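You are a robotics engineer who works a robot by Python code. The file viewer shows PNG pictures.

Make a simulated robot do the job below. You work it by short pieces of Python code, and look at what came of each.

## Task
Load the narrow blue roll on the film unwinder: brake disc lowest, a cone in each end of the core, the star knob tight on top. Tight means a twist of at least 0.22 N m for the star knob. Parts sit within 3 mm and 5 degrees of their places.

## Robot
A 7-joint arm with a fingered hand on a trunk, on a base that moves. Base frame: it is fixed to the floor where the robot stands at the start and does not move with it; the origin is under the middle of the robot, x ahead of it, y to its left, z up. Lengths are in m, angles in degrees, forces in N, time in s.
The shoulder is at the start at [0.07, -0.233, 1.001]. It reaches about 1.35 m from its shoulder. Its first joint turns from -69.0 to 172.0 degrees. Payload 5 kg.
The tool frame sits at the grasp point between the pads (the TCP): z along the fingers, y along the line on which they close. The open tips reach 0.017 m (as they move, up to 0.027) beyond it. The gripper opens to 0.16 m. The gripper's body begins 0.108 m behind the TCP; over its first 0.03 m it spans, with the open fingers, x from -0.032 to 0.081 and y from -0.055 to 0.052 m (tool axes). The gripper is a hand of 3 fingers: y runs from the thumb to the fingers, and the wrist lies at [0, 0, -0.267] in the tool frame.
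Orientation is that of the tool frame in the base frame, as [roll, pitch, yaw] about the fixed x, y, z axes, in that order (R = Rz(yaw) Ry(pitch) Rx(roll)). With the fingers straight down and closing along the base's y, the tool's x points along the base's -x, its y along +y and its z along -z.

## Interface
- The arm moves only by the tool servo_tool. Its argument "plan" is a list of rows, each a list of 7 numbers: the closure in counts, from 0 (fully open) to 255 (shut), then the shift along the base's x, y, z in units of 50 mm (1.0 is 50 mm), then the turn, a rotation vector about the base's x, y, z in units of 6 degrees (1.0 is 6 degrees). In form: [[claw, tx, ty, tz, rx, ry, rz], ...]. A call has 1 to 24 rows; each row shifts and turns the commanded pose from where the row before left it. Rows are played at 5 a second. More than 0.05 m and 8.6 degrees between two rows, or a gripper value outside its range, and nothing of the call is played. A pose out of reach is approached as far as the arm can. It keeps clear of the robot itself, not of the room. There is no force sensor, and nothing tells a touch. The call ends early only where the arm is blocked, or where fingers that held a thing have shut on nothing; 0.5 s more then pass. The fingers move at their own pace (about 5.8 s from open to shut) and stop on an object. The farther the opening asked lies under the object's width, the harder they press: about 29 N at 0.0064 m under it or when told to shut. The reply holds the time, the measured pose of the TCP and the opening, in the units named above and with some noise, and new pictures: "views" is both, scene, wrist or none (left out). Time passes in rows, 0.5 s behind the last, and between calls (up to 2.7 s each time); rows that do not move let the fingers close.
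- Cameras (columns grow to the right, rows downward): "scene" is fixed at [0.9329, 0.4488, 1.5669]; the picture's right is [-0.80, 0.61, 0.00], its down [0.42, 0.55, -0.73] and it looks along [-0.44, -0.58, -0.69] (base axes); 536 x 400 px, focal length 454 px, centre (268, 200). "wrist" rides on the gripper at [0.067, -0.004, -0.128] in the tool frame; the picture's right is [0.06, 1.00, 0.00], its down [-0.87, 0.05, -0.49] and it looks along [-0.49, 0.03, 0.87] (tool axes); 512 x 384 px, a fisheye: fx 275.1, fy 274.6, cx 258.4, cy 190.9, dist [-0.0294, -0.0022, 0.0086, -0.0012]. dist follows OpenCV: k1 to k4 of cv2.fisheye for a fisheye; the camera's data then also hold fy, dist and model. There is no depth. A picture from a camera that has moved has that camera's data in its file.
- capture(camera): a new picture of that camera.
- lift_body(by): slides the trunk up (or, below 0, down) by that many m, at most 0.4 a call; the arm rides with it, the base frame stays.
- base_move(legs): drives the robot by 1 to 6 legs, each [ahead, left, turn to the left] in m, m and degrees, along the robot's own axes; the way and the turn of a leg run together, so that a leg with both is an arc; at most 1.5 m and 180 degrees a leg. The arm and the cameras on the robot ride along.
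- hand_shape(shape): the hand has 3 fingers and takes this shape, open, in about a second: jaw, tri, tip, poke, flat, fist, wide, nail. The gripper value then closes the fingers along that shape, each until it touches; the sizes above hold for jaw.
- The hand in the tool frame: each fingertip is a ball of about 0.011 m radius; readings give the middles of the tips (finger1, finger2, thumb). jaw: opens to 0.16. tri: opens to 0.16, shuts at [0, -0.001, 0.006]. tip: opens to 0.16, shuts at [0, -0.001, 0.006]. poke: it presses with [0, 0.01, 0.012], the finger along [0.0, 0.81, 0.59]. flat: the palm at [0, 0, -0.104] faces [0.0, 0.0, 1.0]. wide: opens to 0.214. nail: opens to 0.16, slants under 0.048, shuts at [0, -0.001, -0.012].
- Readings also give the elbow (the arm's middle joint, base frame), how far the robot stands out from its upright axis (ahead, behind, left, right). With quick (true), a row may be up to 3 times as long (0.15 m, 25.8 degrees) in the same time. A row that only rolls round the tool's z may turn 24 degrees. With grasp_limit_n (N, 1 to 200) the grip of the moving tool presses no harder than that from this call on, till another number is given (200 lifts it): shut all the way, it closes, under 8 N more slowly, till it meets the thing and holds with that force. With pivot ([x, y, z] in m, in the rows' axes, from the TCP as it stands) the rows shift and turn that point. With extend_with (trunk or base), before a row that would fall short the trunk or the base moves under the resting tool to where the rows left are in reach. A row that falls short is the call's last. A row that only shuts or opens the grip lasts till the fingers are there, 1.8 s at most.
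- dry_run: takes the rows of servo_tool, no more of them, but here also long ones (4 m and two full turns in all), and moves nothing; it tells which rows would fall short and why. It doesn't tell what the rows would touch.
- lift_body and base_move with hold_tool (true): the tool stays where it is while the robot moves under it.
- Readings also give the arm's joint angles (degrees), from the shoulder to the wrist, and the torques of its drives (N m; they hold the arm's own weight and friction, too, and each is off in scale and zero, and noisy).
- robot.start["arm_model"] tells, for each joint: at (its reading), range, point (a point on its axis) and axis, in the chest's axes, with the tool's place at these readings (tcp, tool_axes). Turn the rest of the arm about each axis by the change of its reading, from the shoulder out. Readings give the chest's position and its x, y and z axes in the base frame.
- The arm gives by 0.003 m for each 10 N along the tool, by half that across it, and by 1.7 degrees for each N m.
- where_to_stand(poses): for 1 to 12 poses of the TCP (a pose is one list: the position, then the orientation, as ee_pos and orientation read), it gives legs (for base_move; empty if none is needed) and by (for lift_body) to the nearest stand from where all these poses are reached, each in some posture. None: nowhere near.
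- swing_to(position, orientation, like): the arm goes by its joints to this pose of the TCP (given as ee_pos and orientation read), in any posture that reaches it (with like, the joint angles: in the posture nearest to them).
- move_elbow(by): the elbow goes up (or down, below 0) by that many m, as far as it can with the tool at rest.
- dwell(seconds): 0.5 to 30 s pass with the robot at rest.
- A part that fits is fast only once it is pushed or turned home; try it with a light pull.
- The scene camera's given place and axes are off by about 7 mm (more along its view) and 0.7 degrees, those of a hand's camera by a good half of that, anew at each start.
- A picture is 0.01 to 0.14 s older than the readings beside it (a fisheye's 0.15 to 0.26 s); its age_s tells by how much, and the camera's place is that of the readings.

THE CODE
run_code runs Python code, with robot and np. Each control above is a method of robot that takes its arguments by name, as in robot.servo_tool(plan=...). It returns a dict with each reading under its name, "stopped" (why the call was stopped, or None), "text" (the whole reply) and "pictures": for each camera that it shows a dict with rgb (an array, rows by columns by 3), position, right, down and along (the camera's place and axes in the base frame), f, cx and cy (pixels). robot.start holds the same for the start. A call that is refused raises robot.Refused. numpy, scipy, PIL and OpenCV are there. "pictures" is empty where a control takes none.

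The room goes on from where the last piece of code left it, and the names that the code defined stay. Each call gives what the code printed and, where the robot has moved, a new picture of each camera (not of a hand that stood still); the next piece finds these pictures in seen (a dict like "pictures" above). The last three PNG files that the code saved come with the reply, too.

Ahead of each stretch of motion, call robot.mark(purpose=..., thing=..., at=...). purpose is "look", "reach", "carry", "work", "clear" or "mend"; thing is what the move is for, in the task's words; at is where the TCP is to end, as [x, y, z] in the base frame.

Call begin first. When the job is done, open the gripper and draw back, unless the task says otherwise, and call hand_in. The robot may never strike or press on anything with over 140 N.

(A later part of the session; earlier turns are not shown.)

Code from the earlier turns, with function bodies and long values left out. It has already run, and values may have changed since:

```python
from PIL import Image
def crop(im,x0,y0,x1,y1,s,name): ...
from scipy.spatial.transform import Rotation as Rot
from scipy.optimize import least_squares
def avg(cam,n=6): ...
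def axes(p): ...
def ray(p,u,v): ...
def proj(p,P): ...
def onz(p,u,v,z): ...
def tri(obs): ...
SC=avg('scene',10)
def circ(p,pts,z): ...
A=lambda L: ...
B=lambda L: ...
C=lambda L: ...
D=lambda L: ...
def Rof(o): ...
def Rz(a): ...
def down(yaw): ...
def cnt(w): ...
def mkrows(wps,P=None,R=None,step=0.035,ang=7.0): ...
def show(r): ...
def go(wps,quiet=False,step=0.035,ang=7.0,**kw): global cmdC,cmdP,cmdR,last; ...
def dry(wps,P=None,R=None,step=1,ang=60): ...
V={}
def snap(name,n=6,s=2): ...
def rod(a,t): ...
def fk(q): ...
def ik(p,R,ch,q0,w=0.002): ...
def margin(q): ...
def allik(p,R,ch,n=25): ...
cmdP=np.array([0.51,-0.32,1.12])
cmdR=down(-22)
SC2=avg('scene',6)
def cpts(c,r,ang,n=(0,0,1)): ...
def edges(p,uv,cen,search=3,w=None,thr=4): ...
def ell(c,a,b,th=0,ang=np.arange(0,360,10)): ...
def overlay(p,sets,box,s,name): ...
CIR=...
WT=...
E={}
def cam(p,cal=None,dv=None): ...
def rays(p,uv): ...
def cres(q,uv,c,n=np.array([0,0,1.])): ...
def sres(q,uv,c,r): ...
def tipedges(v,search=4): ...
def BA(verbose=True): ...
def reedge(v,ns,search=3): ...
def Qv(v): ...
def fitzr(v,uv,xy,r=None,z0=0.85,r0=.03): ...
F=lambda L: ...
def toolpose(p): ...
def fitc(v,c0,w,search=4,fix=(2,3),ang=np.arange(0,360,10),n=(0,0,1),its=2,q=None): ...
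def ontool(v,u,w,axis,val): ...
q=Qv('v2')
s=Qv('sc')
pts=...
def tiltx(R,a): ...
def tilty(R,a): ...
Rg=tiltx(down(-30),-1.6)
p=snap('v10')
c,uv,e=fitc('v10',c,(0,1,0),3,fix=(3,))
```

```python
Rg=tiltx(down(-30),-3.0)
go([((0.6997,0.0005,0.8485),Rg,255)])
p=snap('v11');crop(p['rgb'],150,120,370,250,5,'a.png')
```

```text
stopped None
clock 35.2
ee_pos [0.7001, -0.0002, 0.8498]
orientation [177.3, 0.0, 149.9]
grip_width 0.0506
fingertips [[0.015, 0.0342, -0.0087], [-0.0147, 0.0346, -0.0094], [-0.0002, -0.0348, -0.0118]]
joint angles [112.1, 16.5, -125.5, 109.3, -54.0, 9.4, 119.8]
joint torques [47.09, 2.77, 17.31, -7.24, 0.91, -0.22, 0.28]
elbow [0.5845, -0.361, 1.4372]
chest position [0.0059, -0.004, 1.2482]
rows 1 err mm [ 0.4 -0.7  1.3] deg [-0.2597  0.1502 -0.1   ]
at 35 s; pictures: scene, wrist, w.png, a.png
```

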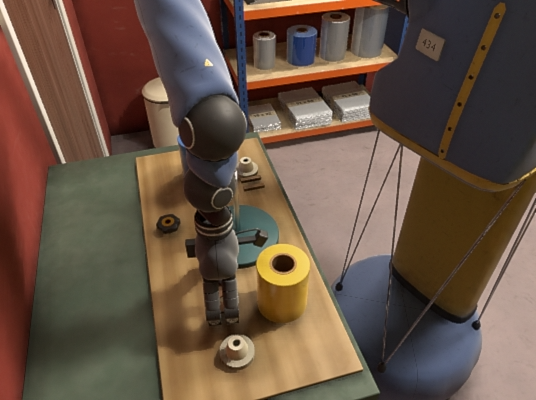

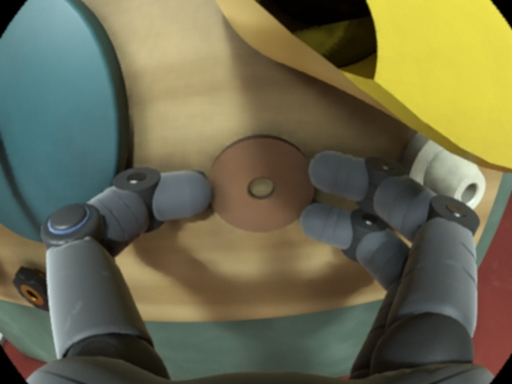

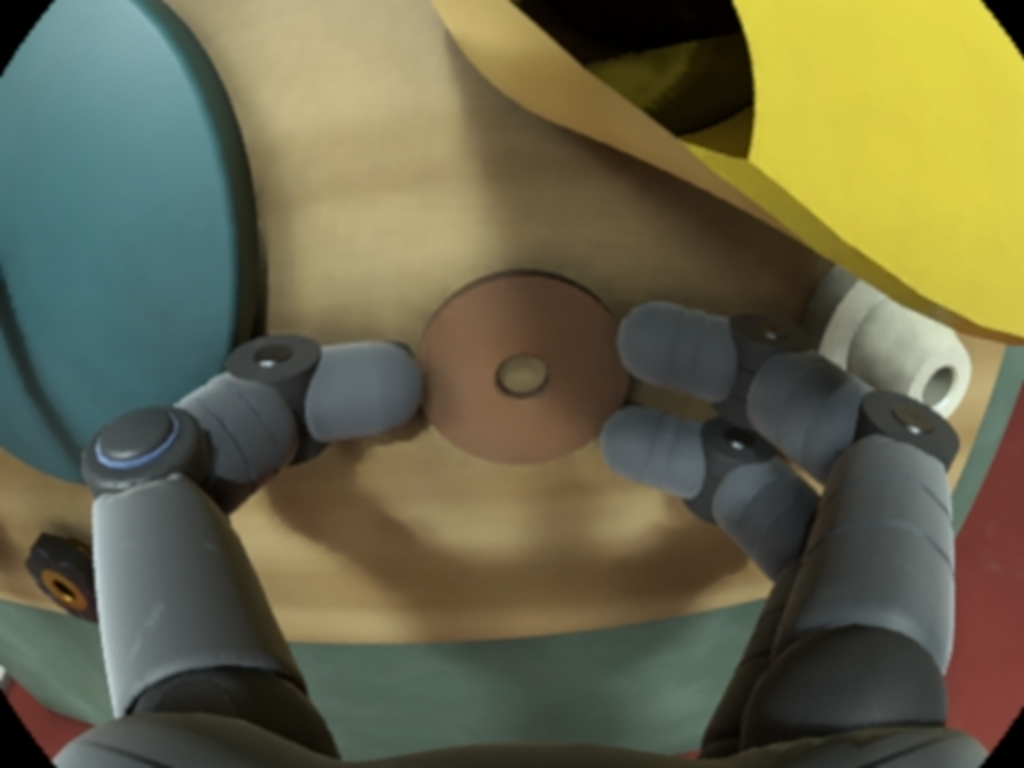

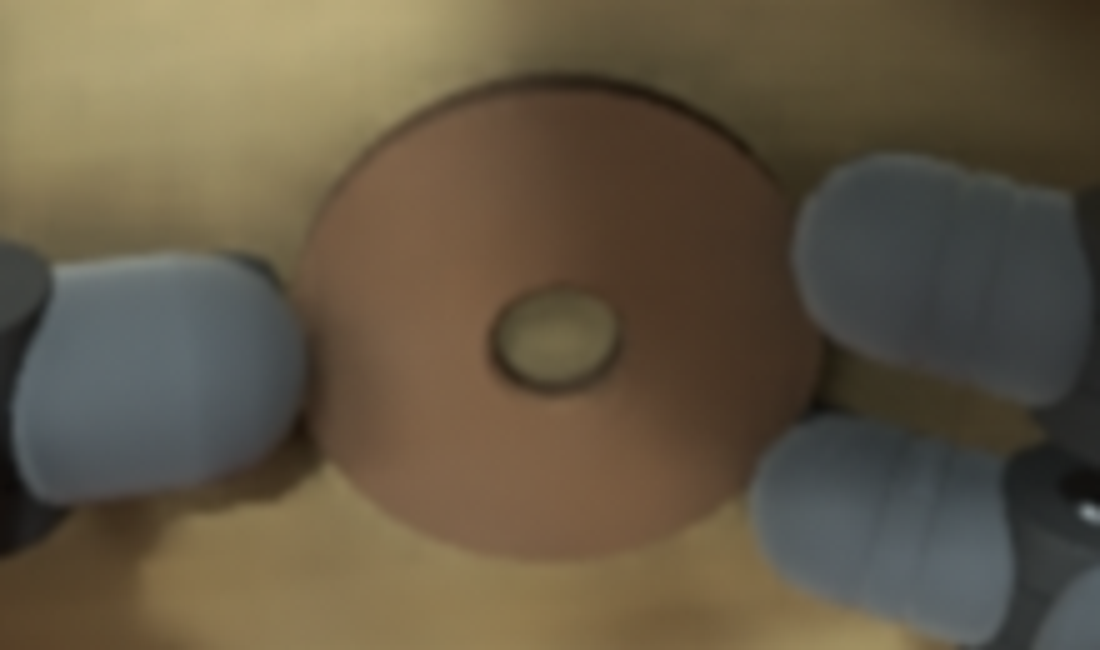

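```python
robot.mark(purpose='carry',thing='brake disc',at=[0.589,-0.112,0.862])
Rg=tiltx(down(-30),-2.7)
go([((0.6997,0.0005,0.8535),Rg,255,0.005),((0.6997,0.0005,0.861),Rg,255,0.008)])
p=snap('v12');crop(p['rgb'],150,120,370,250,5,'a.png')
c,uv,e=fitc('v12',c+[0,0,.012,0],(0,1,0),4,fix=(3,));print(c,e)
```

```text
clock: 36.1
ee_pos: [0.701, 0.0008, 0.8604]
orientation: [177.2, -0.1, 149.9]
grip_width: 0.0412
shape: nail
fingertips: [[0.0155, 0.0312, -0.0126], [-0.0152, 0.0315, -0.0119], [0.0006, -0.0306, -0.0132]]
joint angles: [112.7, 16.7, -124.9, 109.5, -54.5, 10.1, 119.9]
joint torques: [49.59, 3.55, 18.52, -7.89, 0.41, 0.17, 0.32]
elbow: [0.5802, -0.3654, 1.4418]
joints allow a turn about the tool's z of: [60.0, -300.0]
trunk travel left (down, up): [-0.641, 0.299]
robot x, y, heading: [0.0002, -0.0, -0.3]
stands out: [0.769, 0.28, 0.28, 0.457]
chest position: [0.0063, -0.004, 1.2481]
chest axes: [[1.0, 0.0, -0.0047], [0.0, 1.0, 0.0024], [0.0047, -0.0024, 1.0]]
stopped in row 2: the held thing left the tool; the commanded pose is now the measured one
[0.6991 0.0029 0.8653 0.0285] 0.1724764197225257
at 39 s; pictures: scene, wrist, w.png, a.png
```

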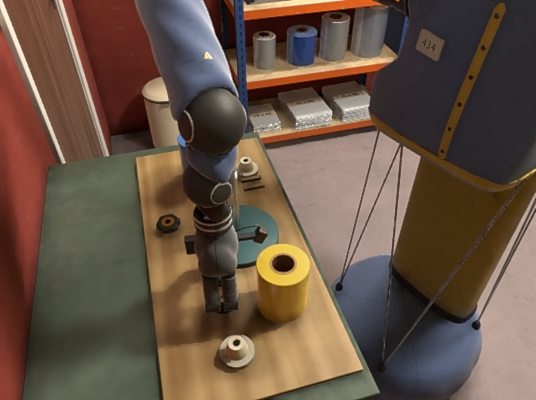

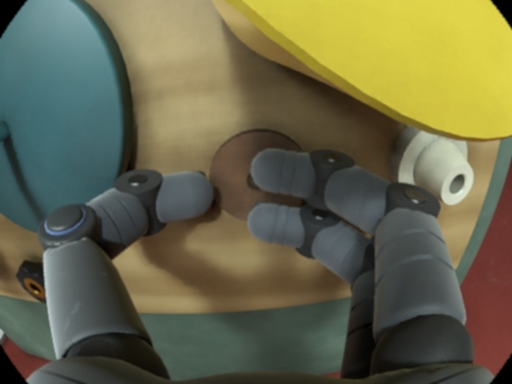

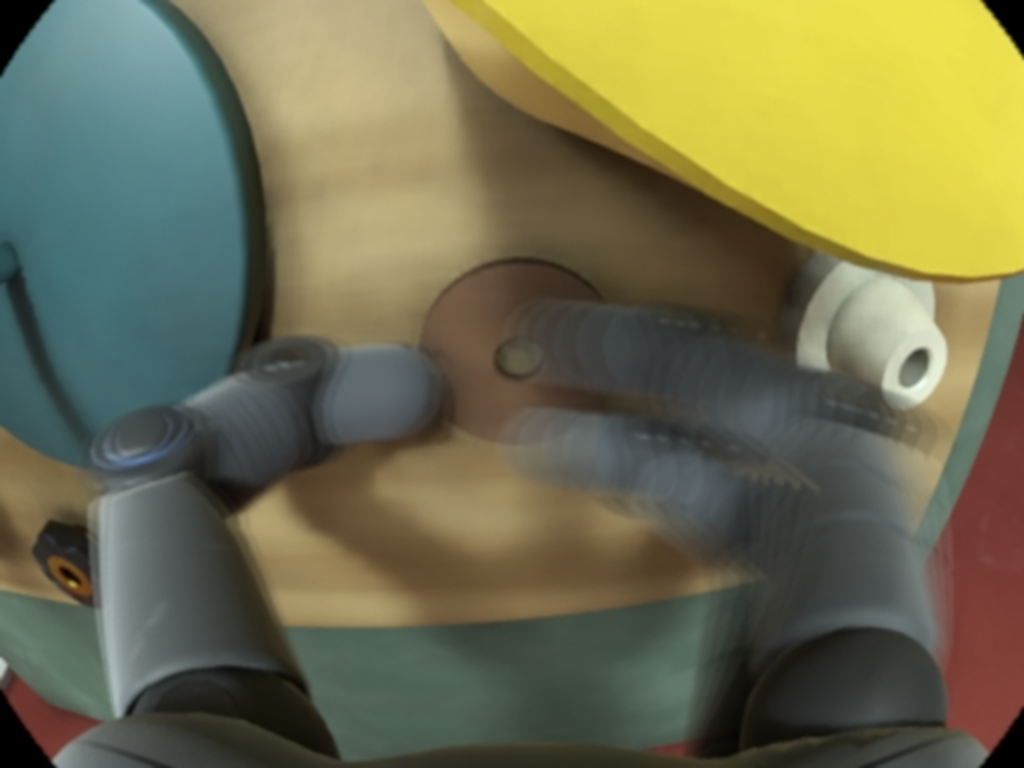

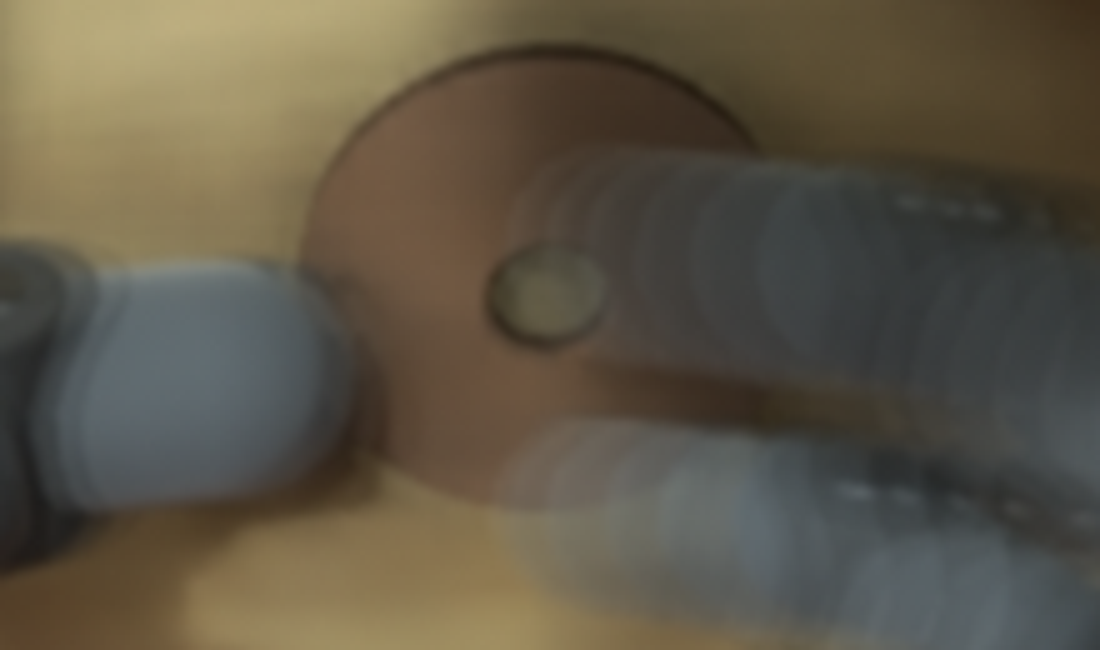

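```python
p=snap('v12',3)
c,uv,e=fitc('v12',[0.7009,0.0019,0.853,0.0285],(0,1,0),5,ang=np.arange(140,300,8));print(c,e)
for v,L in dict(v3=[(880/2,365/2),(903/2,100/2),(300/2,502/2),(650/2,486/2)],v2=[(700/2,445/2),(400/2,444/2),(895/2,392/2),(940/2,200/2)],v1=[(975/2,417/2)],v6=[(890/2,510/2),(400/2,573/2),(700/2,553/2),(925/2,330/2)]).items():
    q=Qv(v);print(v,[onz(q,*a,0.848)[:2] for a in L])
crop(SC['rgb'],290,340,390,400,10,'a.png')
crop(p['rgb'],150,120,370,250,5,'b.png')
```

```text
[0.7003 0.0031 0.853  0.0285] 0.2486755809672512
v3 [array([0.8322, 0.1624]), array([0.6975, 0.2106]), array([ 0.7671, -0.1694]), array([0.8426, 0.0148])]
v2 [array([ 0.8212, -0.0411]), array([ 0.7273, -0.2694]), array([0.8466, 0.1565]), array([0.6787, 0.2202])]
v1 [array([0.8849, 0.1368])]
v6 [array([0.883 , 0.1308]), array([ 0.7928, -0.1076]), array([0.847 , 0.0249]), array([0.78  , 0.1556])]
at 42 s; pictures: w.png, a.png, b.png
```

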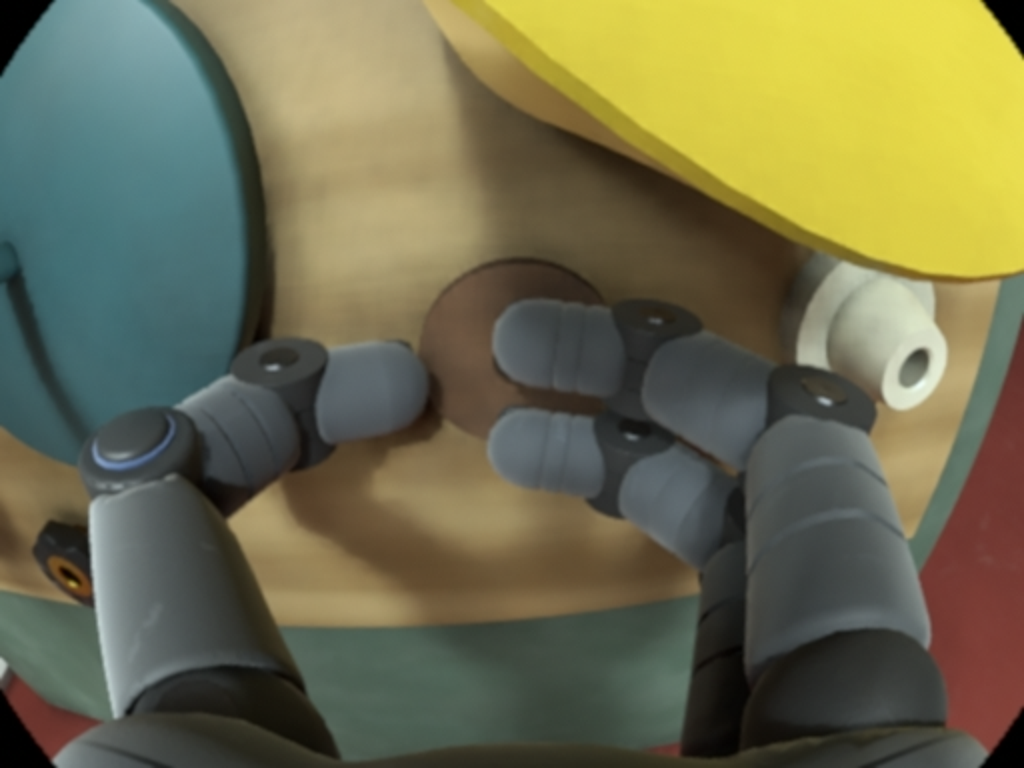

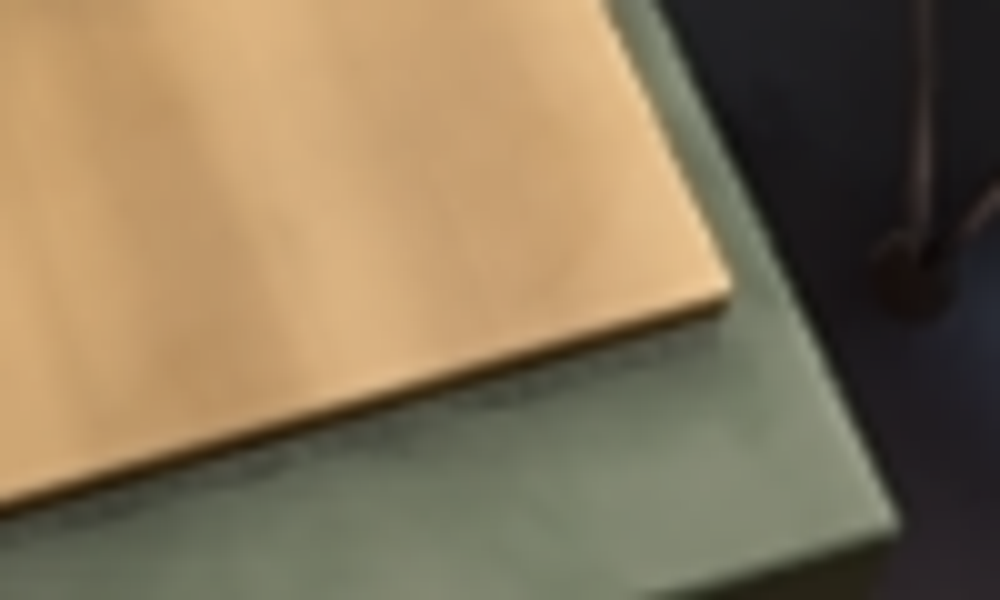

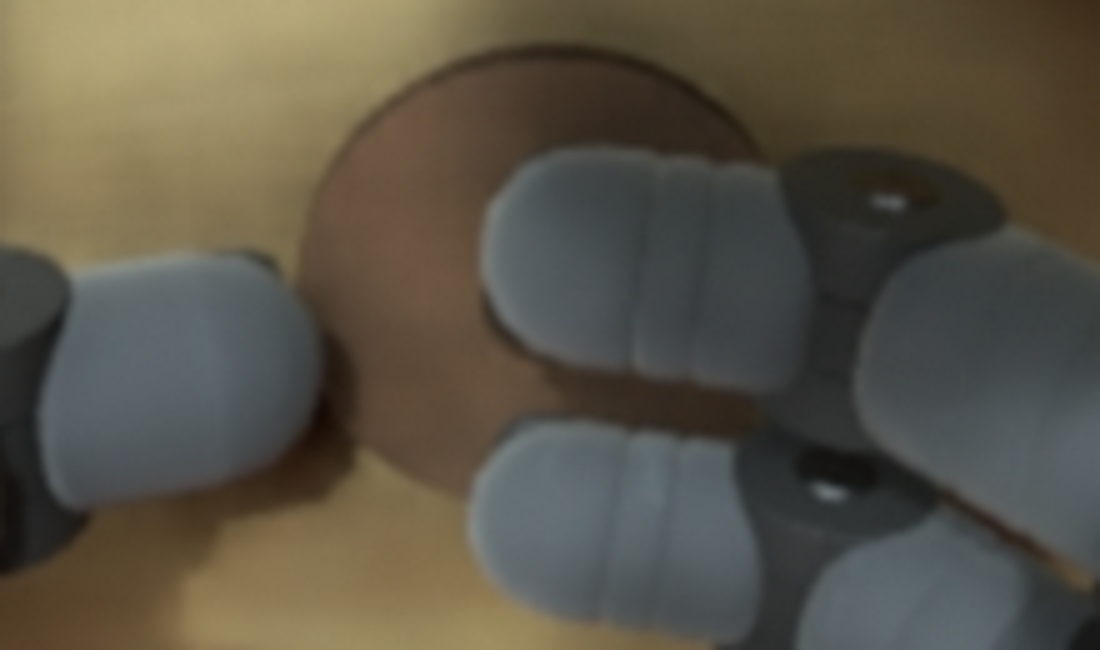

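```python
NT=np.array([0.926,-0.378,0]);ET=np.array([0.378,0.926,0])
CORN=0.7755*NT+0.461*ET;tgt=CORN-0.011*(NT+ET);print(CORN,tgt)
dry([((0.78,-0.01,0.85),down(-25),180),((0.83,0.03,0.85),down(-10),180),((*tgt[:2],0.85),down(12),180),((*tgt[:2],0.95),down(12),180),((0.589,-0.112,1.06),down(-25),180)])
robot.mark(purpose='mend',thing='brake disc',at=[float(tgt[0]),float(tgt[1]),0.85])
go([((0.7003,0.0022,0.860),tiltx(down(-30),-1),cnt(.047))],grasp_limit_n=200)
go([(cmdP,cmdR,cnt(.047))])
p=snap('v13',2)
```

```text
[0.8924 0.1337 0.    ] [0.878  0.1277 0.    ]
5 every row is in reach
fingertips at the last pose, as now bent (base frame): [[0.577, -0.102, 1.073], [0.604, -0.114, 1.073], [0.574, -0.142, 1.071]]
stopped None
clock 45.2
ee_pos [0.6993, 0.0033, 0.8607]
orientation [178.8, 0.1, 150.0]
grip_width 0.0397
fingertips [[0.0145, 0.0242, -0.0118], [-0.0154, 0.0246, -0.0123], [0.0003, -0.0348, -0.0127]]
joint angles [112.8, 15.6, -125.0, 108.7, -55.6, 11.2, 120.0]
joint torques [51.22, 5.12, 19.86, -6.41, 0.17, 0.13, 0.36]
elbow [0.5845, -0.3573, 1.4443]
chest position [0.0065, -0.0035, 1.2481]
rows 1 err mm [-1.   1.1  0.7] deg [ 0.1232 -0.1866  0.0002]
stopped None
clock 45.6
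ee_pos [0.6994, 0.0034, 0.8606]
orientation [178.8, 0.1, 150.1]
grip_width 0.0479
fingertips [[0.015, 0.0337, -0.0116], [-0.0156, 0.0337, -0.0123], [0.0, -0.0361, -0.0135]]
joint angles [112.8, 15.6, -125.0, 108.7, -55.6, 11.2, 120.1]
joint torques [49.66, 3.51, 18.84, -8.11, 0.22, 0.23, 0.36]
elbow [0.5857, -0.3556, 1.444]
chest position [0.0065, -0.0038, 1.2481]
rows 1 err mm [-0.9  1.2  0.6] deg [ 0.1234 -0.1865  0.1002]
at 46 s; pictures: scene, wrist, w.png
```

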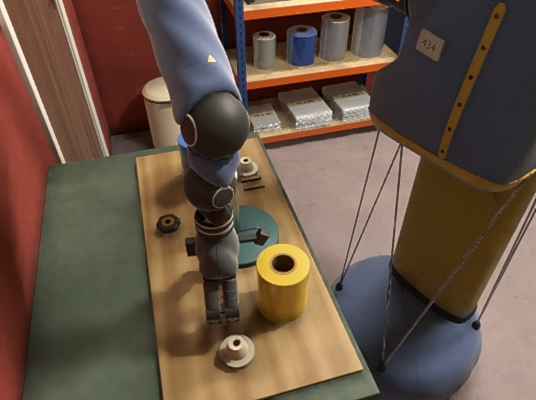

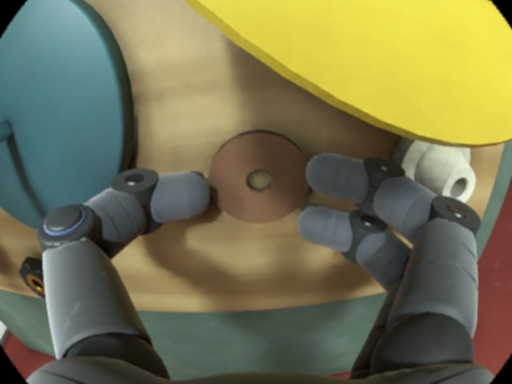

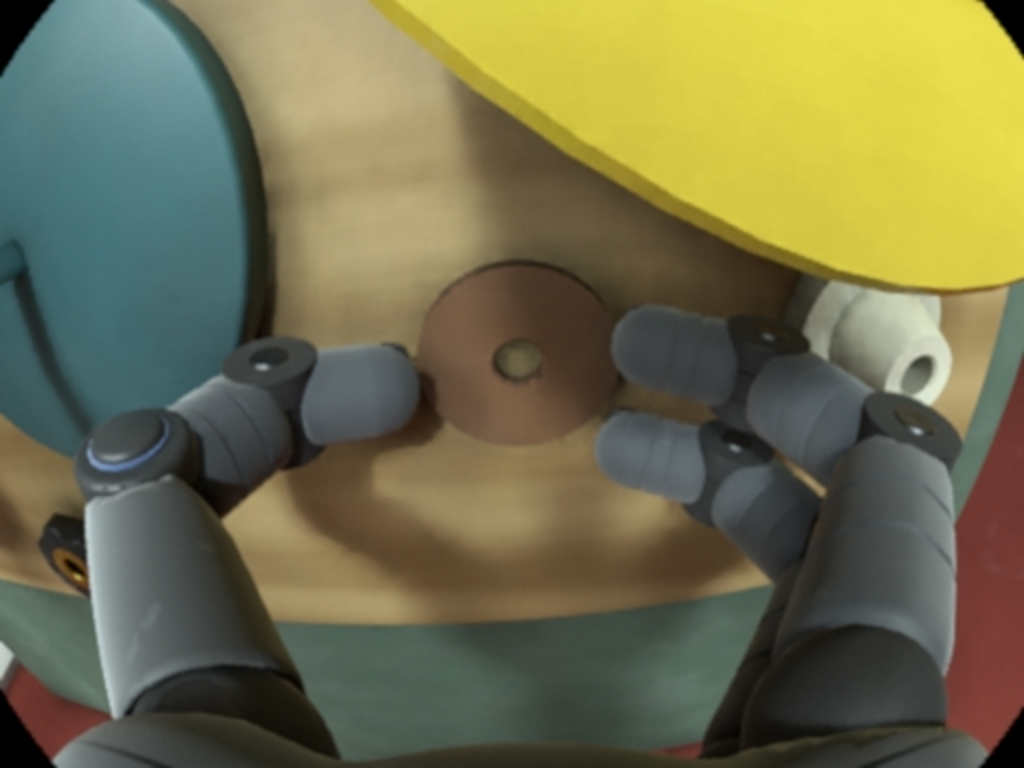

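```python
w=cnt(.044)
go([((0.7006,0.003,0.8535),tiltx(down(-33),-1),w,0.007),((0.7006,0.003,0.8485),tiltx(down(-33),-1),w,0.005)])
go([((0.715,0.005,0.8485),tiltx(down(-38),-1),w,0.008),((0.79,0.025,0.8485),tiltx(down(-45),-1),w,0.013)])
p=snap('v14',3)
```

```text
stopped None
clock 46.3
ee_pos [0.6999, 0.0026, 0.8523]
orientation [179.0, 0.0, 146.9]
grip_width 0.0431
fingertips [[0.0152, 0.0325, -0.0116], [-0.0154, 0.0314, -0.013], [0.0, -0.0323, -0.014]]
joint angles [111.8, 15.4, -124.8, 108.1, -56.0, 10.7, 122.8]
joint torques [45.96, 3.89, 15.19, -6.72, -0.07, 0.06, 0.47]
elbow [0.5916, -0.3504, 1.4369]
chest position [0.0051, -0.0027, 1.25]
rows 2 err mm [-0.7 -0.4  3.8] deg [-0.   0.  -0.1]
stopped None
clock 48.4
ee_pos [0.79, 0.0245, 0.8488]
orientation [180.0, -0.2, 135.1]
grip_width 0.0414
fingertips [[0.0151, 0.0318, -0.0105], [-0.015, 0.0333, -0.0118], [0.0, -0.0297, -0.0121]]
joint angles [109.3, 11.0, -124.9, 93.6, -57.9, 16.8, 126.5]
joint torques [52.17, 4.27, 18.18, -6.94, 0.59, 0.53, 0.24]
elbow [0.6024, -0.3115, 1.4146]
chest position [0.0084, -0.0027, 1.2495]
rows 8 err mm [ 0.  -0.5  0.3] deg [-0.5664  0.848   0.1017]
at 48 s; pictures: scene, wrist, w.png
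```

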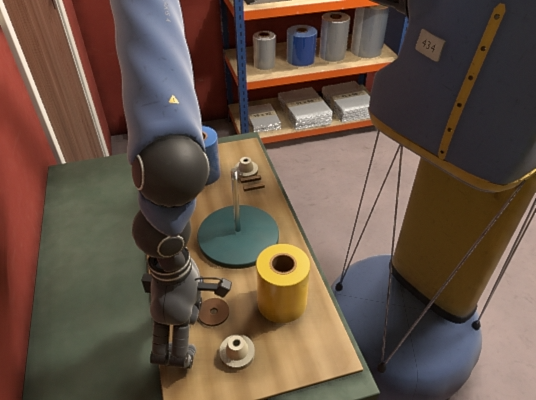

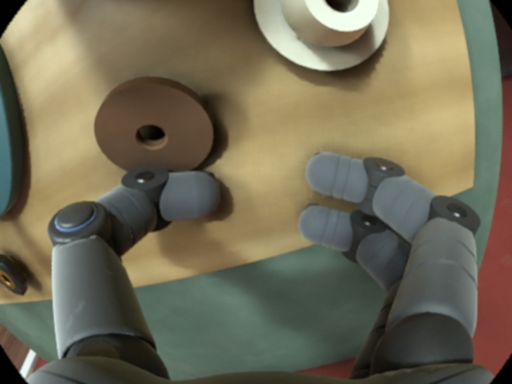

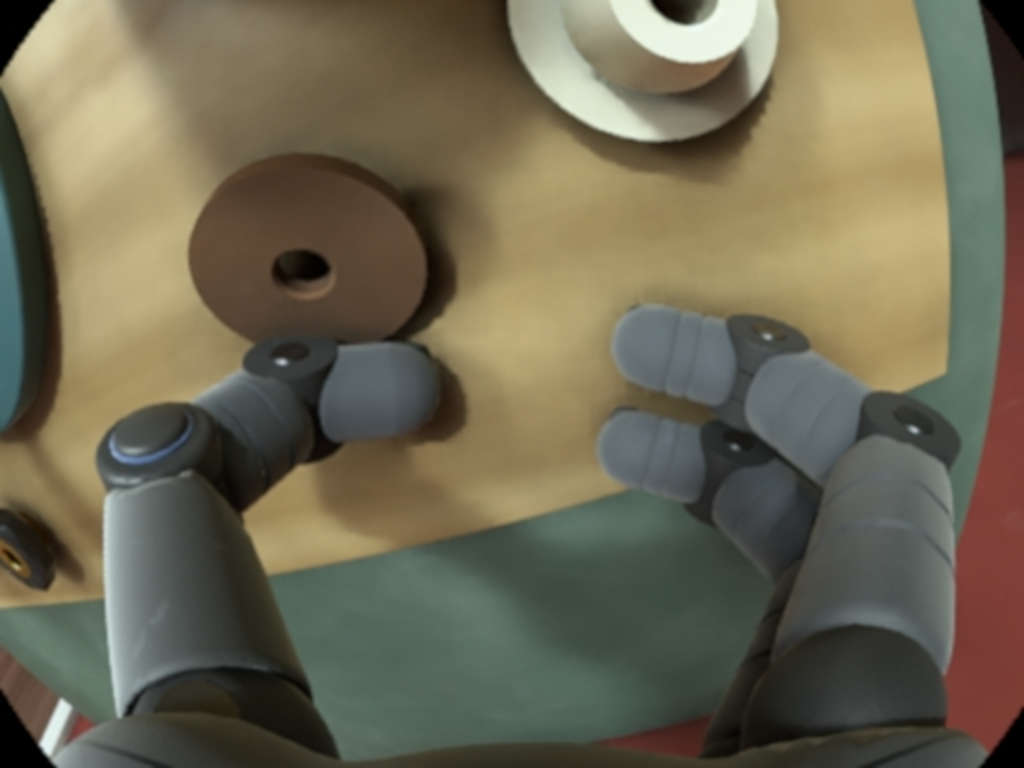

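```python
p=V['v14'];im=p['rgb'][60:190,80:240].astype(float);im=np.clip((im/255)**0.8*400,0,255).astype(np.uint8)
Image.fromarray(im).resize((160*7,130*7),Image.BICUBIC).save('a.png')
V['s14']=avg('scene',3);crop(V['s14']['rgb'],180,285,250,340,12,'b.png')
```

```text
at 48 s; pictures: a.png, b.png
```

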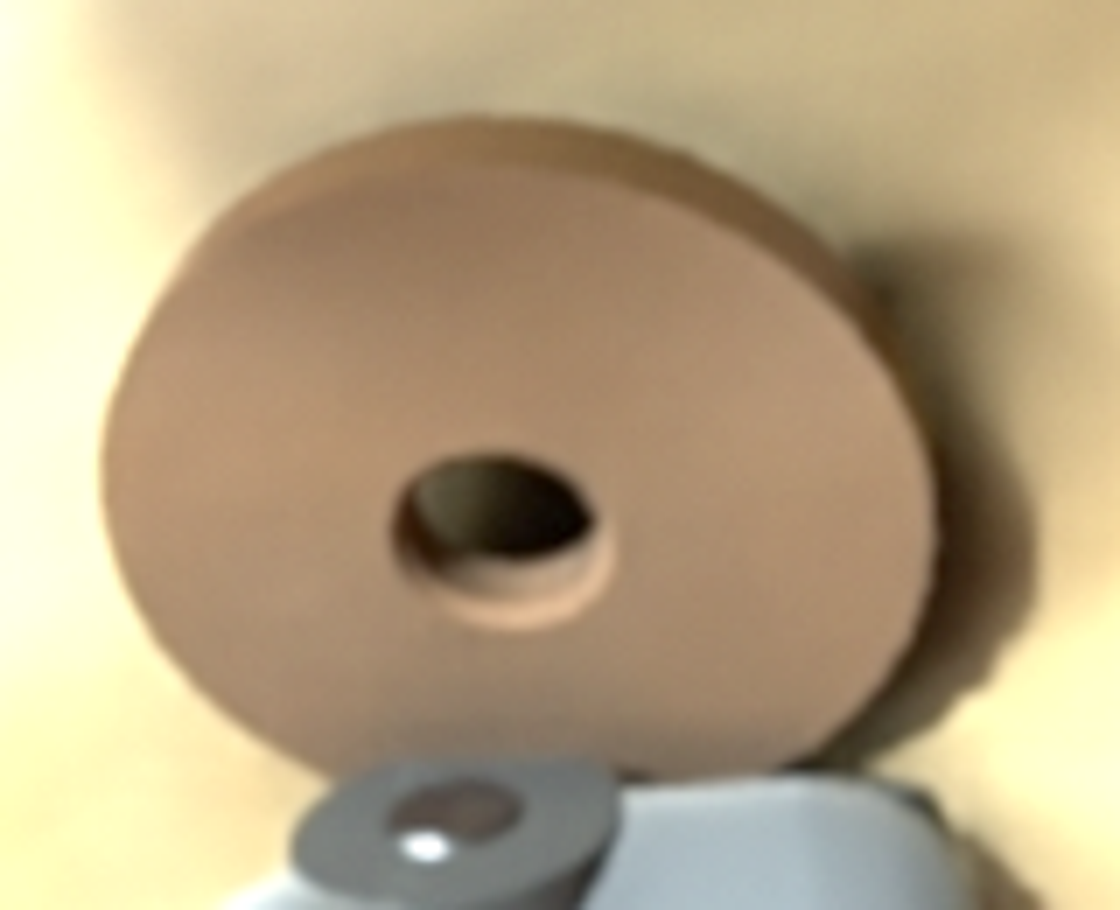

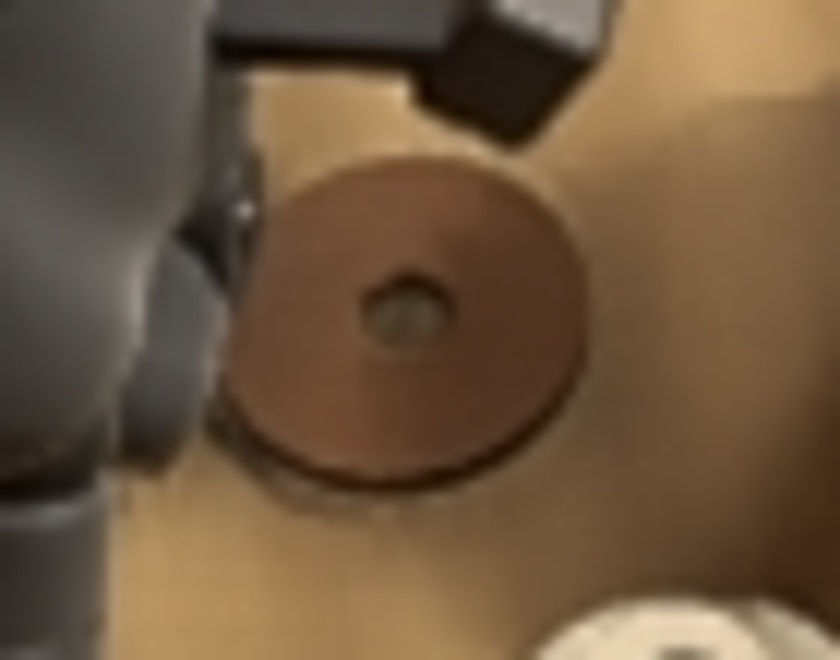

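```python
G=lambda L:[(80+x/7,60+y/7) for x,y in L];H=lambda L:[(180+x/12,285+y/12) for x,y in L]
top=G([(103,470),(130,590),(200,695),(300,765),(810,757),(890,660),(932,560),(925,440),(850,320),(720,222),(600,180),(480,167),(350,178),(230,235),(150,330)])
bot=G([(300,160),(400,125),(500,115),(600,128),(700,165),(800,230),(870,300)])
ht=G([(390,525),(430,468),(500,450),(570,470),(618,545),(590,605),(520,632),(440,605)])
st=H([(420,155),(520,180),(588,300),(540,420),(390,478),(270,435),(222,350),(290,200)])
qw=Qv('v14');qs=Qv('s14')
def f(x):
    n=np.array([x[3],x[4],1.]);n/=np.linalg.norm(n)
    return np.r_[cres(qw,top,[*x[:3],x[5]],n),cres(qw,bot,[*(x[:3]-n*x[6]),x[5]],n),cres(qw,ht,[*x[:3],x[7]],n),cres(qs,st,[*x[:3],x[5]],n)]
s=least_squares(f,[0.73,0.015,0.856,0,0,.0285,.005,.007],x_scale=[1e-3]*3+[.05]*2+[1e-3]*3);print(s.x,np.round(s.fun,1));print(qw['position'],qw['t'])
```

```text
[ 0.7325  0.0071  0.8563  0.3819 -0.1618  0.0297  0.0056  0.0081] [ 0.7  0.4  0.5 -0.2  0.6 -0.5  0.5  1.   0.  -0.6 -1.1 -1.2  0.   0.4
 -0.4  0.9  0.6  0.4 -0.  -0.6 -0.8 -0.3  0.6 -0.4 -0.7 -0.5 -0.1  0.3
  0.8  0.1 -4.6 -0.5  5.3  6.4  2.7 -1.6 -3.2 -4. ]
[0.7383 0.0695 0.9763] [0.7898 0.025  0.848 ]
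at 48 s; pictures: none, as the robot has not moved
```

```python
def f(x,flat,sc):
    n=np.array([0,0,1.]) if flat else np.array([x[3],x[4],1.]);n/=np.linalg.norm(n)
    if sc: return cres(qs,st,[*x[:3],.0285],n)
    return np.r_[cres(qw,top,[*x[:3],.0285],n),cres(qw,bot,[*(x[:3]-n*x[6]),.0285],n),cres(qw,ht,[*x[:3],x[7]],n)]
for sc in(0,1):
  for flat,n0 in((1,(0,0)),(0,(0,0)),(0,(-.5,.5)),(0,(.3,-.3))):
    s=least_squares(f,[0.73,0.015,0.856,*n0,.0285,.005,.007],x_scale=[1e-3]*3+[.05]*2+[1e-3]*3,args=(flat,sc));print(sc,flat,s.x,np.round(np.abs(s.fun).mean(),2))
print(onz(qs,*H([(408,313)])[0],.853),onz(qw,*G([(505,540)])[0],.853))
p=snap('v15',1);print(p['position'],V['v14']['position']);V['s15']=avg('scene',1);crop(V['s15']['rgb'],140,265,260,385,8,'b.png')
```

```text
0 1 [  0.7323   0.008    0.8594 953.5101 149.8017   0.0285   0.0049   0.0074] 2.47
0 0 [  0.7328   0.01     0.8623   0.3938  -0.183  -95.6389   0.0056   0.0078] 0.36
0 0 [   0.7318    0.0102    0.8564   -0.189     1.3057 -444.5784   -0.0062
    0.0077] 2.45
0 0 [ 0.7328  0.01    0.8623  0.3938 -0.183  66.4348  0.0056  0.0078] 0.36
1 1 [0.7254 0.0079 0.8406 0.     0.     0.0285 0.005  0.007 ] 0.13
1 0 [0.7229 0.0027 0.8319 0.0242 0.0318 0.0285 0.005  0.007 ] 0.08
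1 0 [0.7229 0.0027 0.8319 0.0242 0.0318 0.0285 0.005  0.007 ] 0.08
1 0 [0.7229 0.0027 0.8319 0.0242 0.0318 0.0285 0.005  0.007 ] 0.08
[0.7288 0.0156 0.853 ] [0.7324 0.0053 0.853 ]
[0.7391 0.0695 0.9753] [0.7391 0.0695 0.9753]
at 48 s; pictures: w.png, b.png
```

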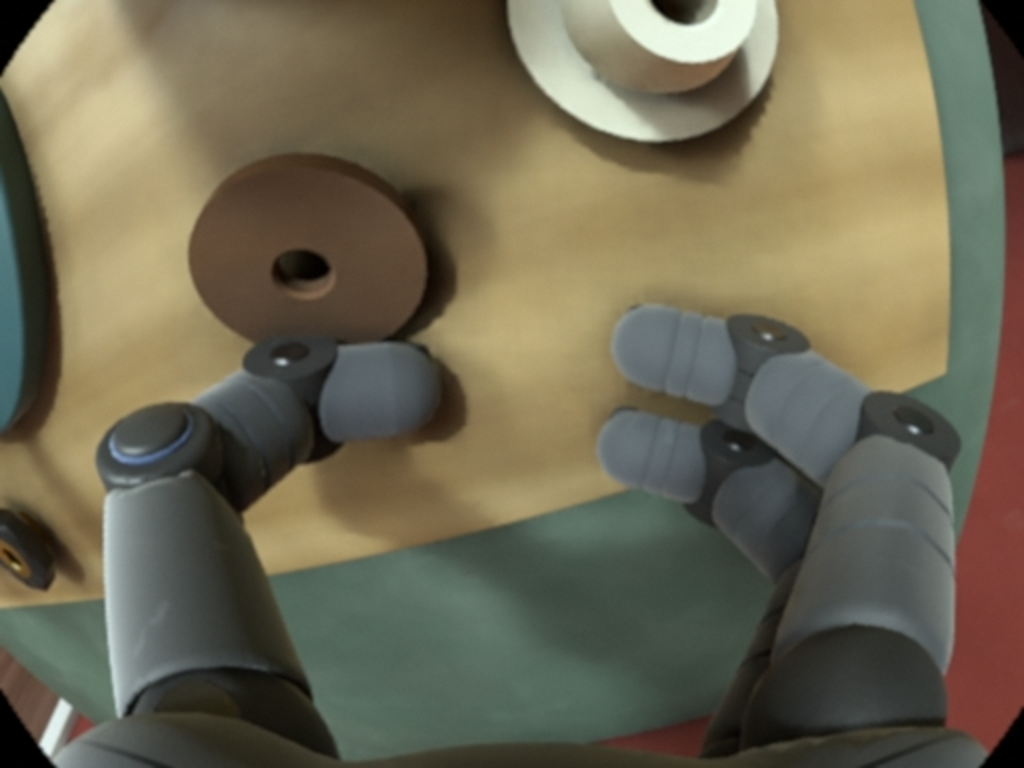

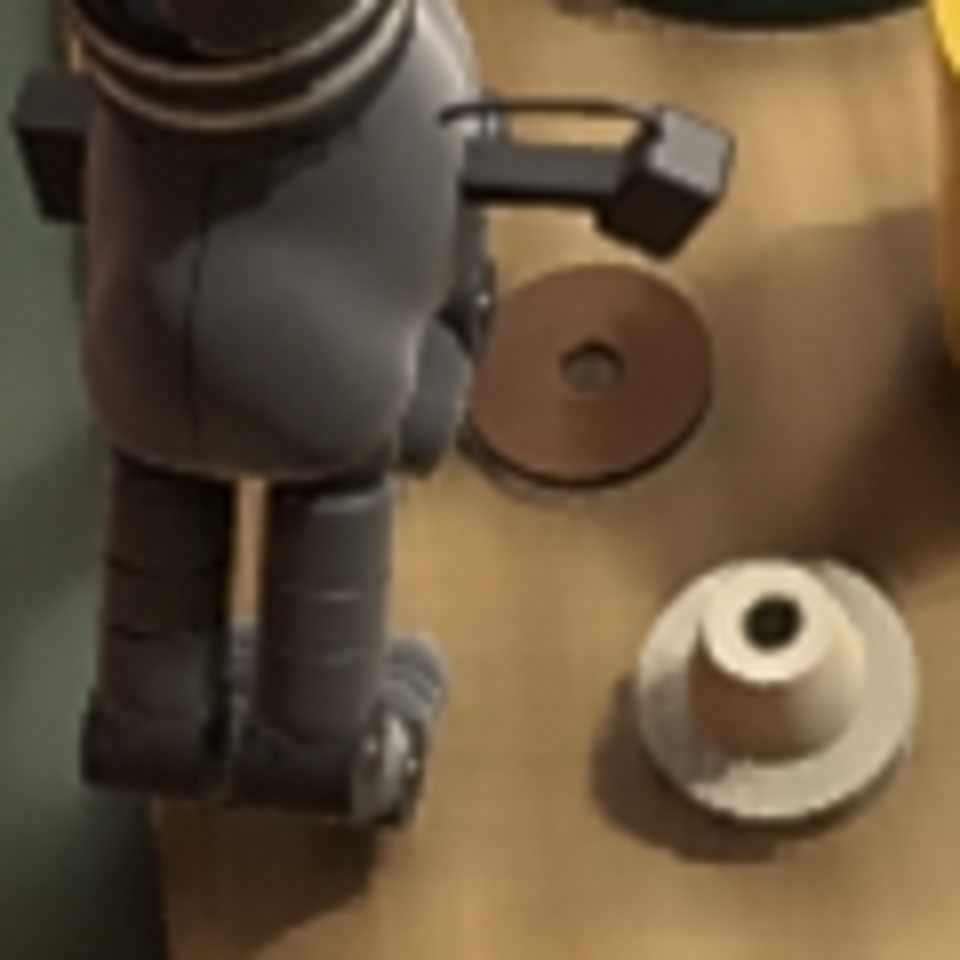

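```python
robot.mark(purpose='mend',thing='brake disc',at=[0.728,0.015,0.868])
go([((0.79,0.025,0.865),down(-45),w,0.02),((0.785,0.02,0.918),down(-21),w,0.02)],ang=8.4,quiet=True)
p=snap('v16',2)
last=robot.hand_shape(shape='jaw')
cmdP0=cmdP.copy();w=cnt(.066)
go([((0.75,0.017,0.918),down(100),w),((0.7275,0.015,0.905),down(115),w,0.015),((0.7275,0.015,0.885),down(115),w,0.01)],ang=8.4)
p=snap('v17',3)
c,uv,e=fitc('v17',[0.7288,0.0156,0.853,0.0285],(0,1,0),6);print(c,e)
```

```text
rows 4 err mm [-1.7  0.7 -0.1] deg [-0.058   0.129   0.4001]
stopped None
clock 54.9
ee_pos [0.7273, 0.0154, 0.8851]
orientation [179.9, 0.2, -64.7]
grip_width 0.0656
fingertips [[0.0151, 0.0427, 0.0058], [-0.0145, 0.0433, 0.0063], [0.0006, -0.0451, 0.0047]]
joint angles [117.0, 11.6, -128.9, 104.6, -52.0, 17.6, -25.5]
joint torques [50.61, 4.38, 17.73, -9.01, 0.16, 0.29, 0.26]
elbow [0.5766, -0.3171, 1.4815]
chest position [0.0069, -0.0024, 1.251]
rows 19 err mm [-0.2  0.4  0.1] deg [0.1385 0.1755 0.3002]
[0.7303 0.0144 0.853  0.0285] 0.37420376041156655
at 55 s; pictures: scene, wrist, w.png
```

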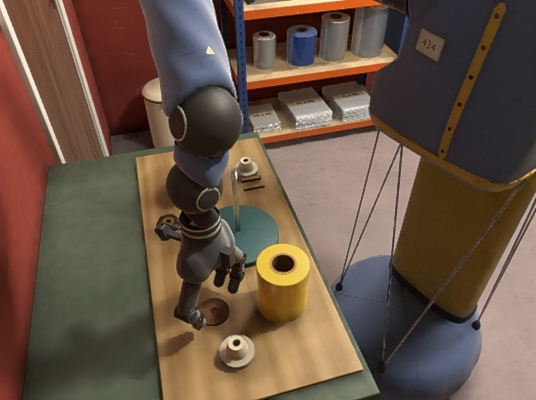

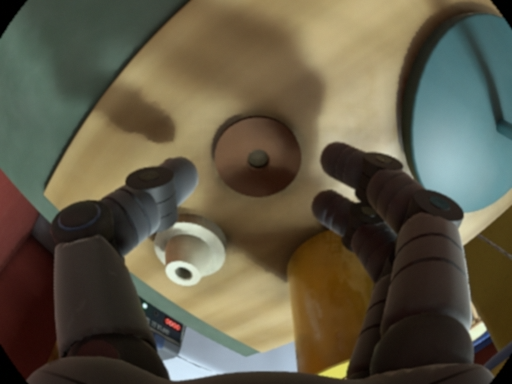

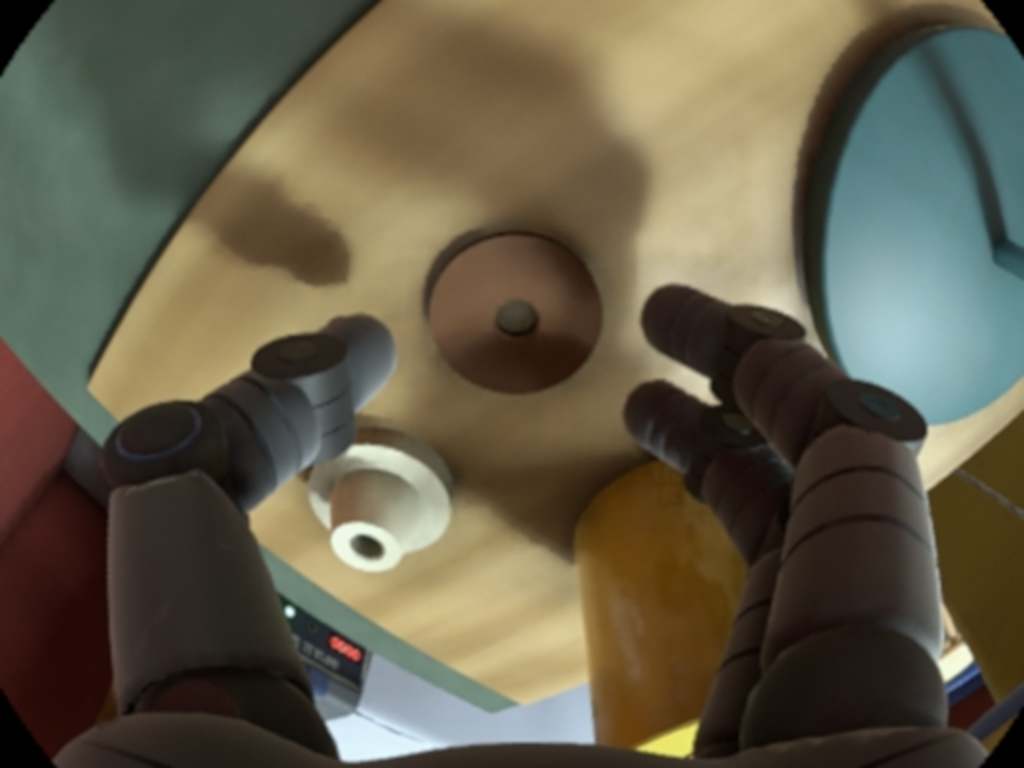

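```python
reedge('v17','c2h base',4);reedge('v6','c2h base yel',4);reedge('v7','c2h base',4)
CIR['disc2']=c.copy();WT['disc2']=(0,1,0)
# use only the side and far arcs of the disc, where its top edge is the outline
E['v17','disc2']=fitc('v17',c,(0,1,0),3,ang=np.arange(25,210,10))[1];E['s14','disc2']=np.array(st)
E['v4','disc']=fitc('v4',CIR['disc'],(0,1,0),3,ang=np.arange(-120,65,10))[1]
BA(False);reedge('v17','c2h base',2);BA()
print('corner',onz(Qv('v17'),44,193.5,.847),onz(Qv('v14'),474,186,.847),tri([(Qv('v17'),44,193.5),(Qv('v14'),474,186)]))
go([((0.7295,0.0145,0.8675),down(115),w,0.006),((0.785,0.040,0.8675),down(117),w,0.012),((0.84,0.088,0.8672),down(131),w,0.012)])
p=snap('v18',3)
```

```text
sc base 33 0.09; sc blue 36 0.15; sc bluec 36 0.11; sc yel 36 0.12; sc c1h 36 0.18; sc c2h 36 0.17; sc brass 36 0.12; v1 base 32 0.11; v1 blue 36 0.23; v1 bluec 36 0.09; v1 c1h 36 0.1; v1 c2h 36 0.27; v1 brass 36 0.1; v2 base 36 0.09; v2 blue 36 0.18; v2 bluec 36 0.11; v2 yel 36 0.2; v2 c1h 36 0.11; v2 c2h 36 0.23; v2 brass 36 0.09; v2 sp 12 0.02; v3 base 32 0.18; v3 yel 15 0.15; v3 disc 28 0.16; v3 dh 12 0.07; v3 c2h 36 0.13; v1 sp 6 0.17; sc disc 6 0.15; sc dh 4 0.15; v4 disc 16 0.07; v17 c2h 36 0.23; v17 base 21 0.49; v6 c2h 36 0.09; v6 base 22 0.2; v6 yel 9 0.29; v7 c2h 36 0.17; v7 base 15 0.17; v17 disc2 19 0.09; s14 disc2 8 0.13; v1 0 8 0.38; v1 1 6 0.78; v1 2 6 1.52; v2 0 14 1.47; v2 1 11 2.84; v2 2 11 2.76; v3 0 14 1.36; v3 1 14 0.36; v3 2 11 0.54; v4 0 14 0.39; v4 1 14 0.39; v4 2 10 1.68; 
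w [ 0.0024 -0.0008 -0.0011 -0.0028  0.0028  0.0043] [0.0004 0.0003 0.0007 0.001  0.0018 0.002 ] 
s [ 0.0002 -0.0054 -0.0034 -0.0043  0.0062  0.0016] rt 0.01082906910732992
base [ 0.5875 -0.1117  0.86    0.0849] [0.0004 0.0004 0.0007 0.0001]
blue [ 0.5417 -0.3355  0.9588  0.0452] [0.0007 0.0006 0.0009 0.0001]
bluec [ 0.542  -0.336   0.9596  0.0232] [0.0007 0.0006 0.0009 0.0001]
brass [ 0.6925 -0.2223  0.8684  0.0134] [0.0006 0.0004 0.0009 0.0001]
c1h [ 0.4497 -0.2793  0.883   0.0057] [0.0007 0.0006 0.0009 0.0001]
c2h [0.7402 0.1068 0.8822 0.0062] [0.0004 0.0004 0.0007 0.    ]
dh [ 0.6994 -0.      0.8515  0.0072] [0.0004 0.0004 0.0012 0.0001]
disc [0.6994 0.0006 0.8532 0.0286] [0.0004 0.0003 0.001  0.0001]
disc2 [0.7289 0.0147 0.8522 0.0282] [0.0004 0.0004 0.0009 0.0002]
sp [ 0.5885 -0.1119  1.0304  0.0055] [0.0005 0.0004 0.0008 0.0001]
yel [0.6161 0.0716 0.959  0.045 ] [0.0004 0.0004 0.0007 0.0001]
v1 [ 0.     -0.     -0.     -0.0011  0.0001 -0.0014]
v17 [ 0.0003 -0.0004  0.0021  0.0007  0.0014  0.0013]
v2 [-0.0001 -0.0008 -0.0006 -0.0031  0.0013  0.0001]
v3 [-0.0006 -0.0008 -0.0002 -0.0003  0.0021 -0.0008]
v4 [ 0.0007  0.001  -0.0001  0.0002 -0.0001  0.    ]
v6 [-0.0001  0.     -0.0016  0.0022 -0.0018 -0.    ]
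v7 [-0.0002  0.001   0.0004  0.0023 -0.0006  0.0004]
corner [0.8883 0.1348 0.847 ] [0.8901 0.1384 0.847 ] (array([0.8913, 0.1387, 0.8447]), [array([-0.9,  0.6]), array([-1.2, -0.7])])
stopped None
clock 58.6
ee_pos [0.841, 0.0882, 0.8688]
orientation [179.9, 0.4, -48.8]
grip_width 0.0657
fingertips [[0.0147, 0.044, 0.0062], [-0.0145, 0.0433, 0.0063], [0.0006, -0.0451, 0.0047]]
joint angles [109.9, 2.9, -126.8, 82.0, -56.9, 24.4, -51.3]
joint torques [54.29, 7.0, 17.2, -10.18, 0.37, -0.05, 0.37]
elbow [0.6055, -0.2307, 1.4232]
chest position [0.0071, -0.0014, 1.2499]
rows 16 err mm [1.  0.2 1.6] deg [0.2357 0.3383 0.2003]
at 59 s; pictures: scene, wrist, w.png
```

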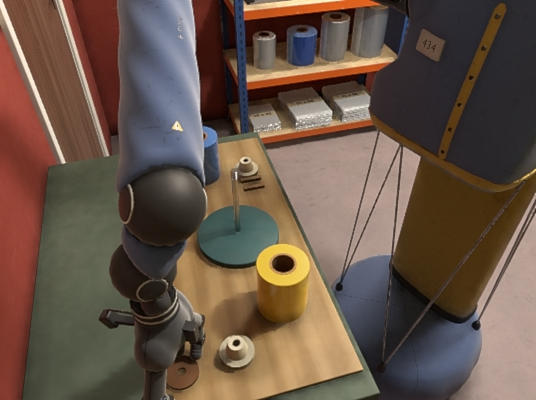

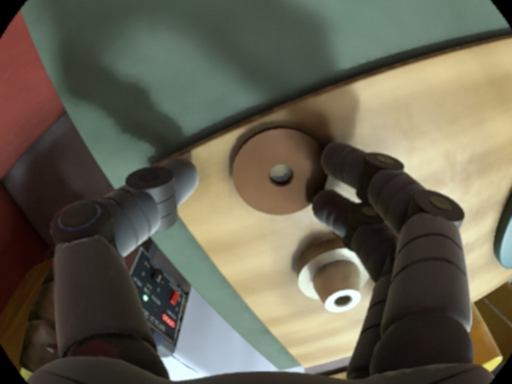

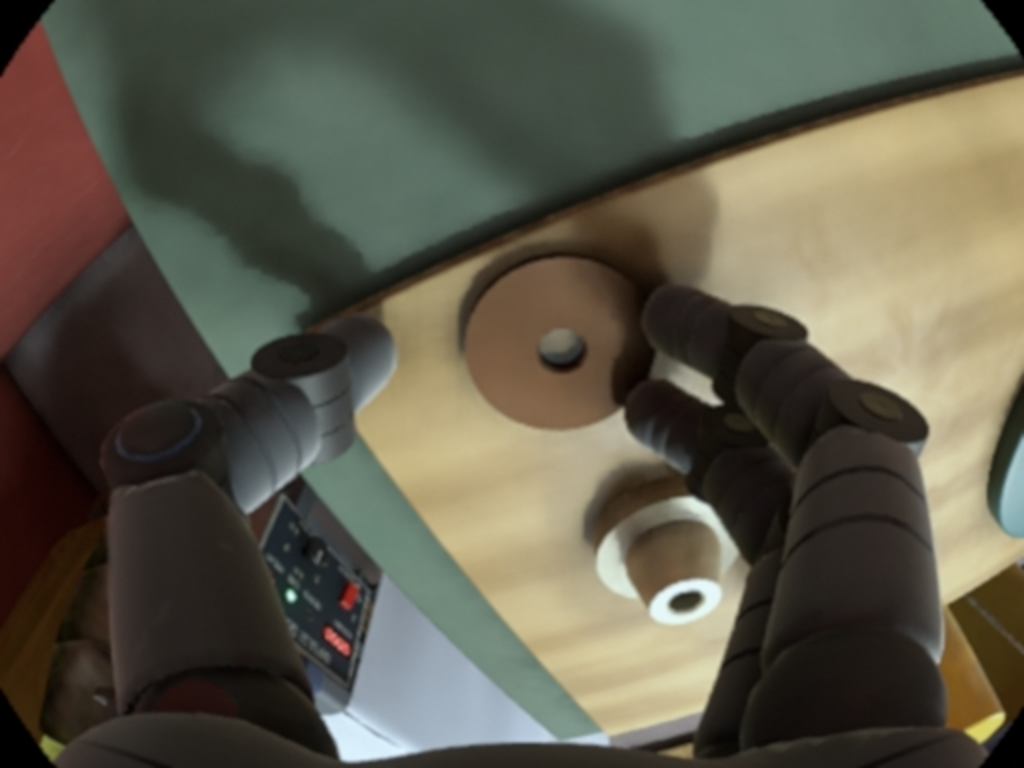

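```python
q=Qv('v18');c0=onz(q,281,174.5,.853)
c,uv,e=fitc('v18',[*c0,.0285],(0,1,0),4,ang=np.arange(50,190,10));print(c0,c,e,'in tool',q['Rm'].T@(c[:3]-q['t']))
for a in [(305,330),(420,283),(700,166),(1000,79),(370,447),(480,600),(575,728)]:
    X=onz(q,a[0]/2,a[1]/2,.847);print(X,X@NT,X@ET)
print('disc',c[:3]@NT,c[:3]@ET)
crop(V['v18']['rgb'],280,220,380,325,9,'a.png')
```

```text
[0.8309 0.0798 0.853 ] [0.8307 0.0801 0.853  0.0285] 0.07081996291600895 in tool [-0.0002  0.0127  0.0154]
[0.891  0.1327 0.847 ] 0.7748855707458274 0.4596218602855682
[0.8735 0.0955 0.847 ] 0.7727725794925254 0.41861367382343107
[0.8424 0.014  0.847 ] 0.7747926719663859 0.3314404703723217
[ 0.7948 -0.1087  0.847 ] 0.7770404536157135 0.1997973277527053
[0.8483 0.1538 0.847 ] 0.7274028473634934 0.4630444096127114
[0.7641 0.1895 0.847 ] 0.6359648710880819 0.4643080951281662
[0.6226 0.2566 0.847 ] 0.4795374720391174 0.4729486777843597
disc 0.738915685445721 0.3881461517838692
at 59 s; pictures: a.png
```

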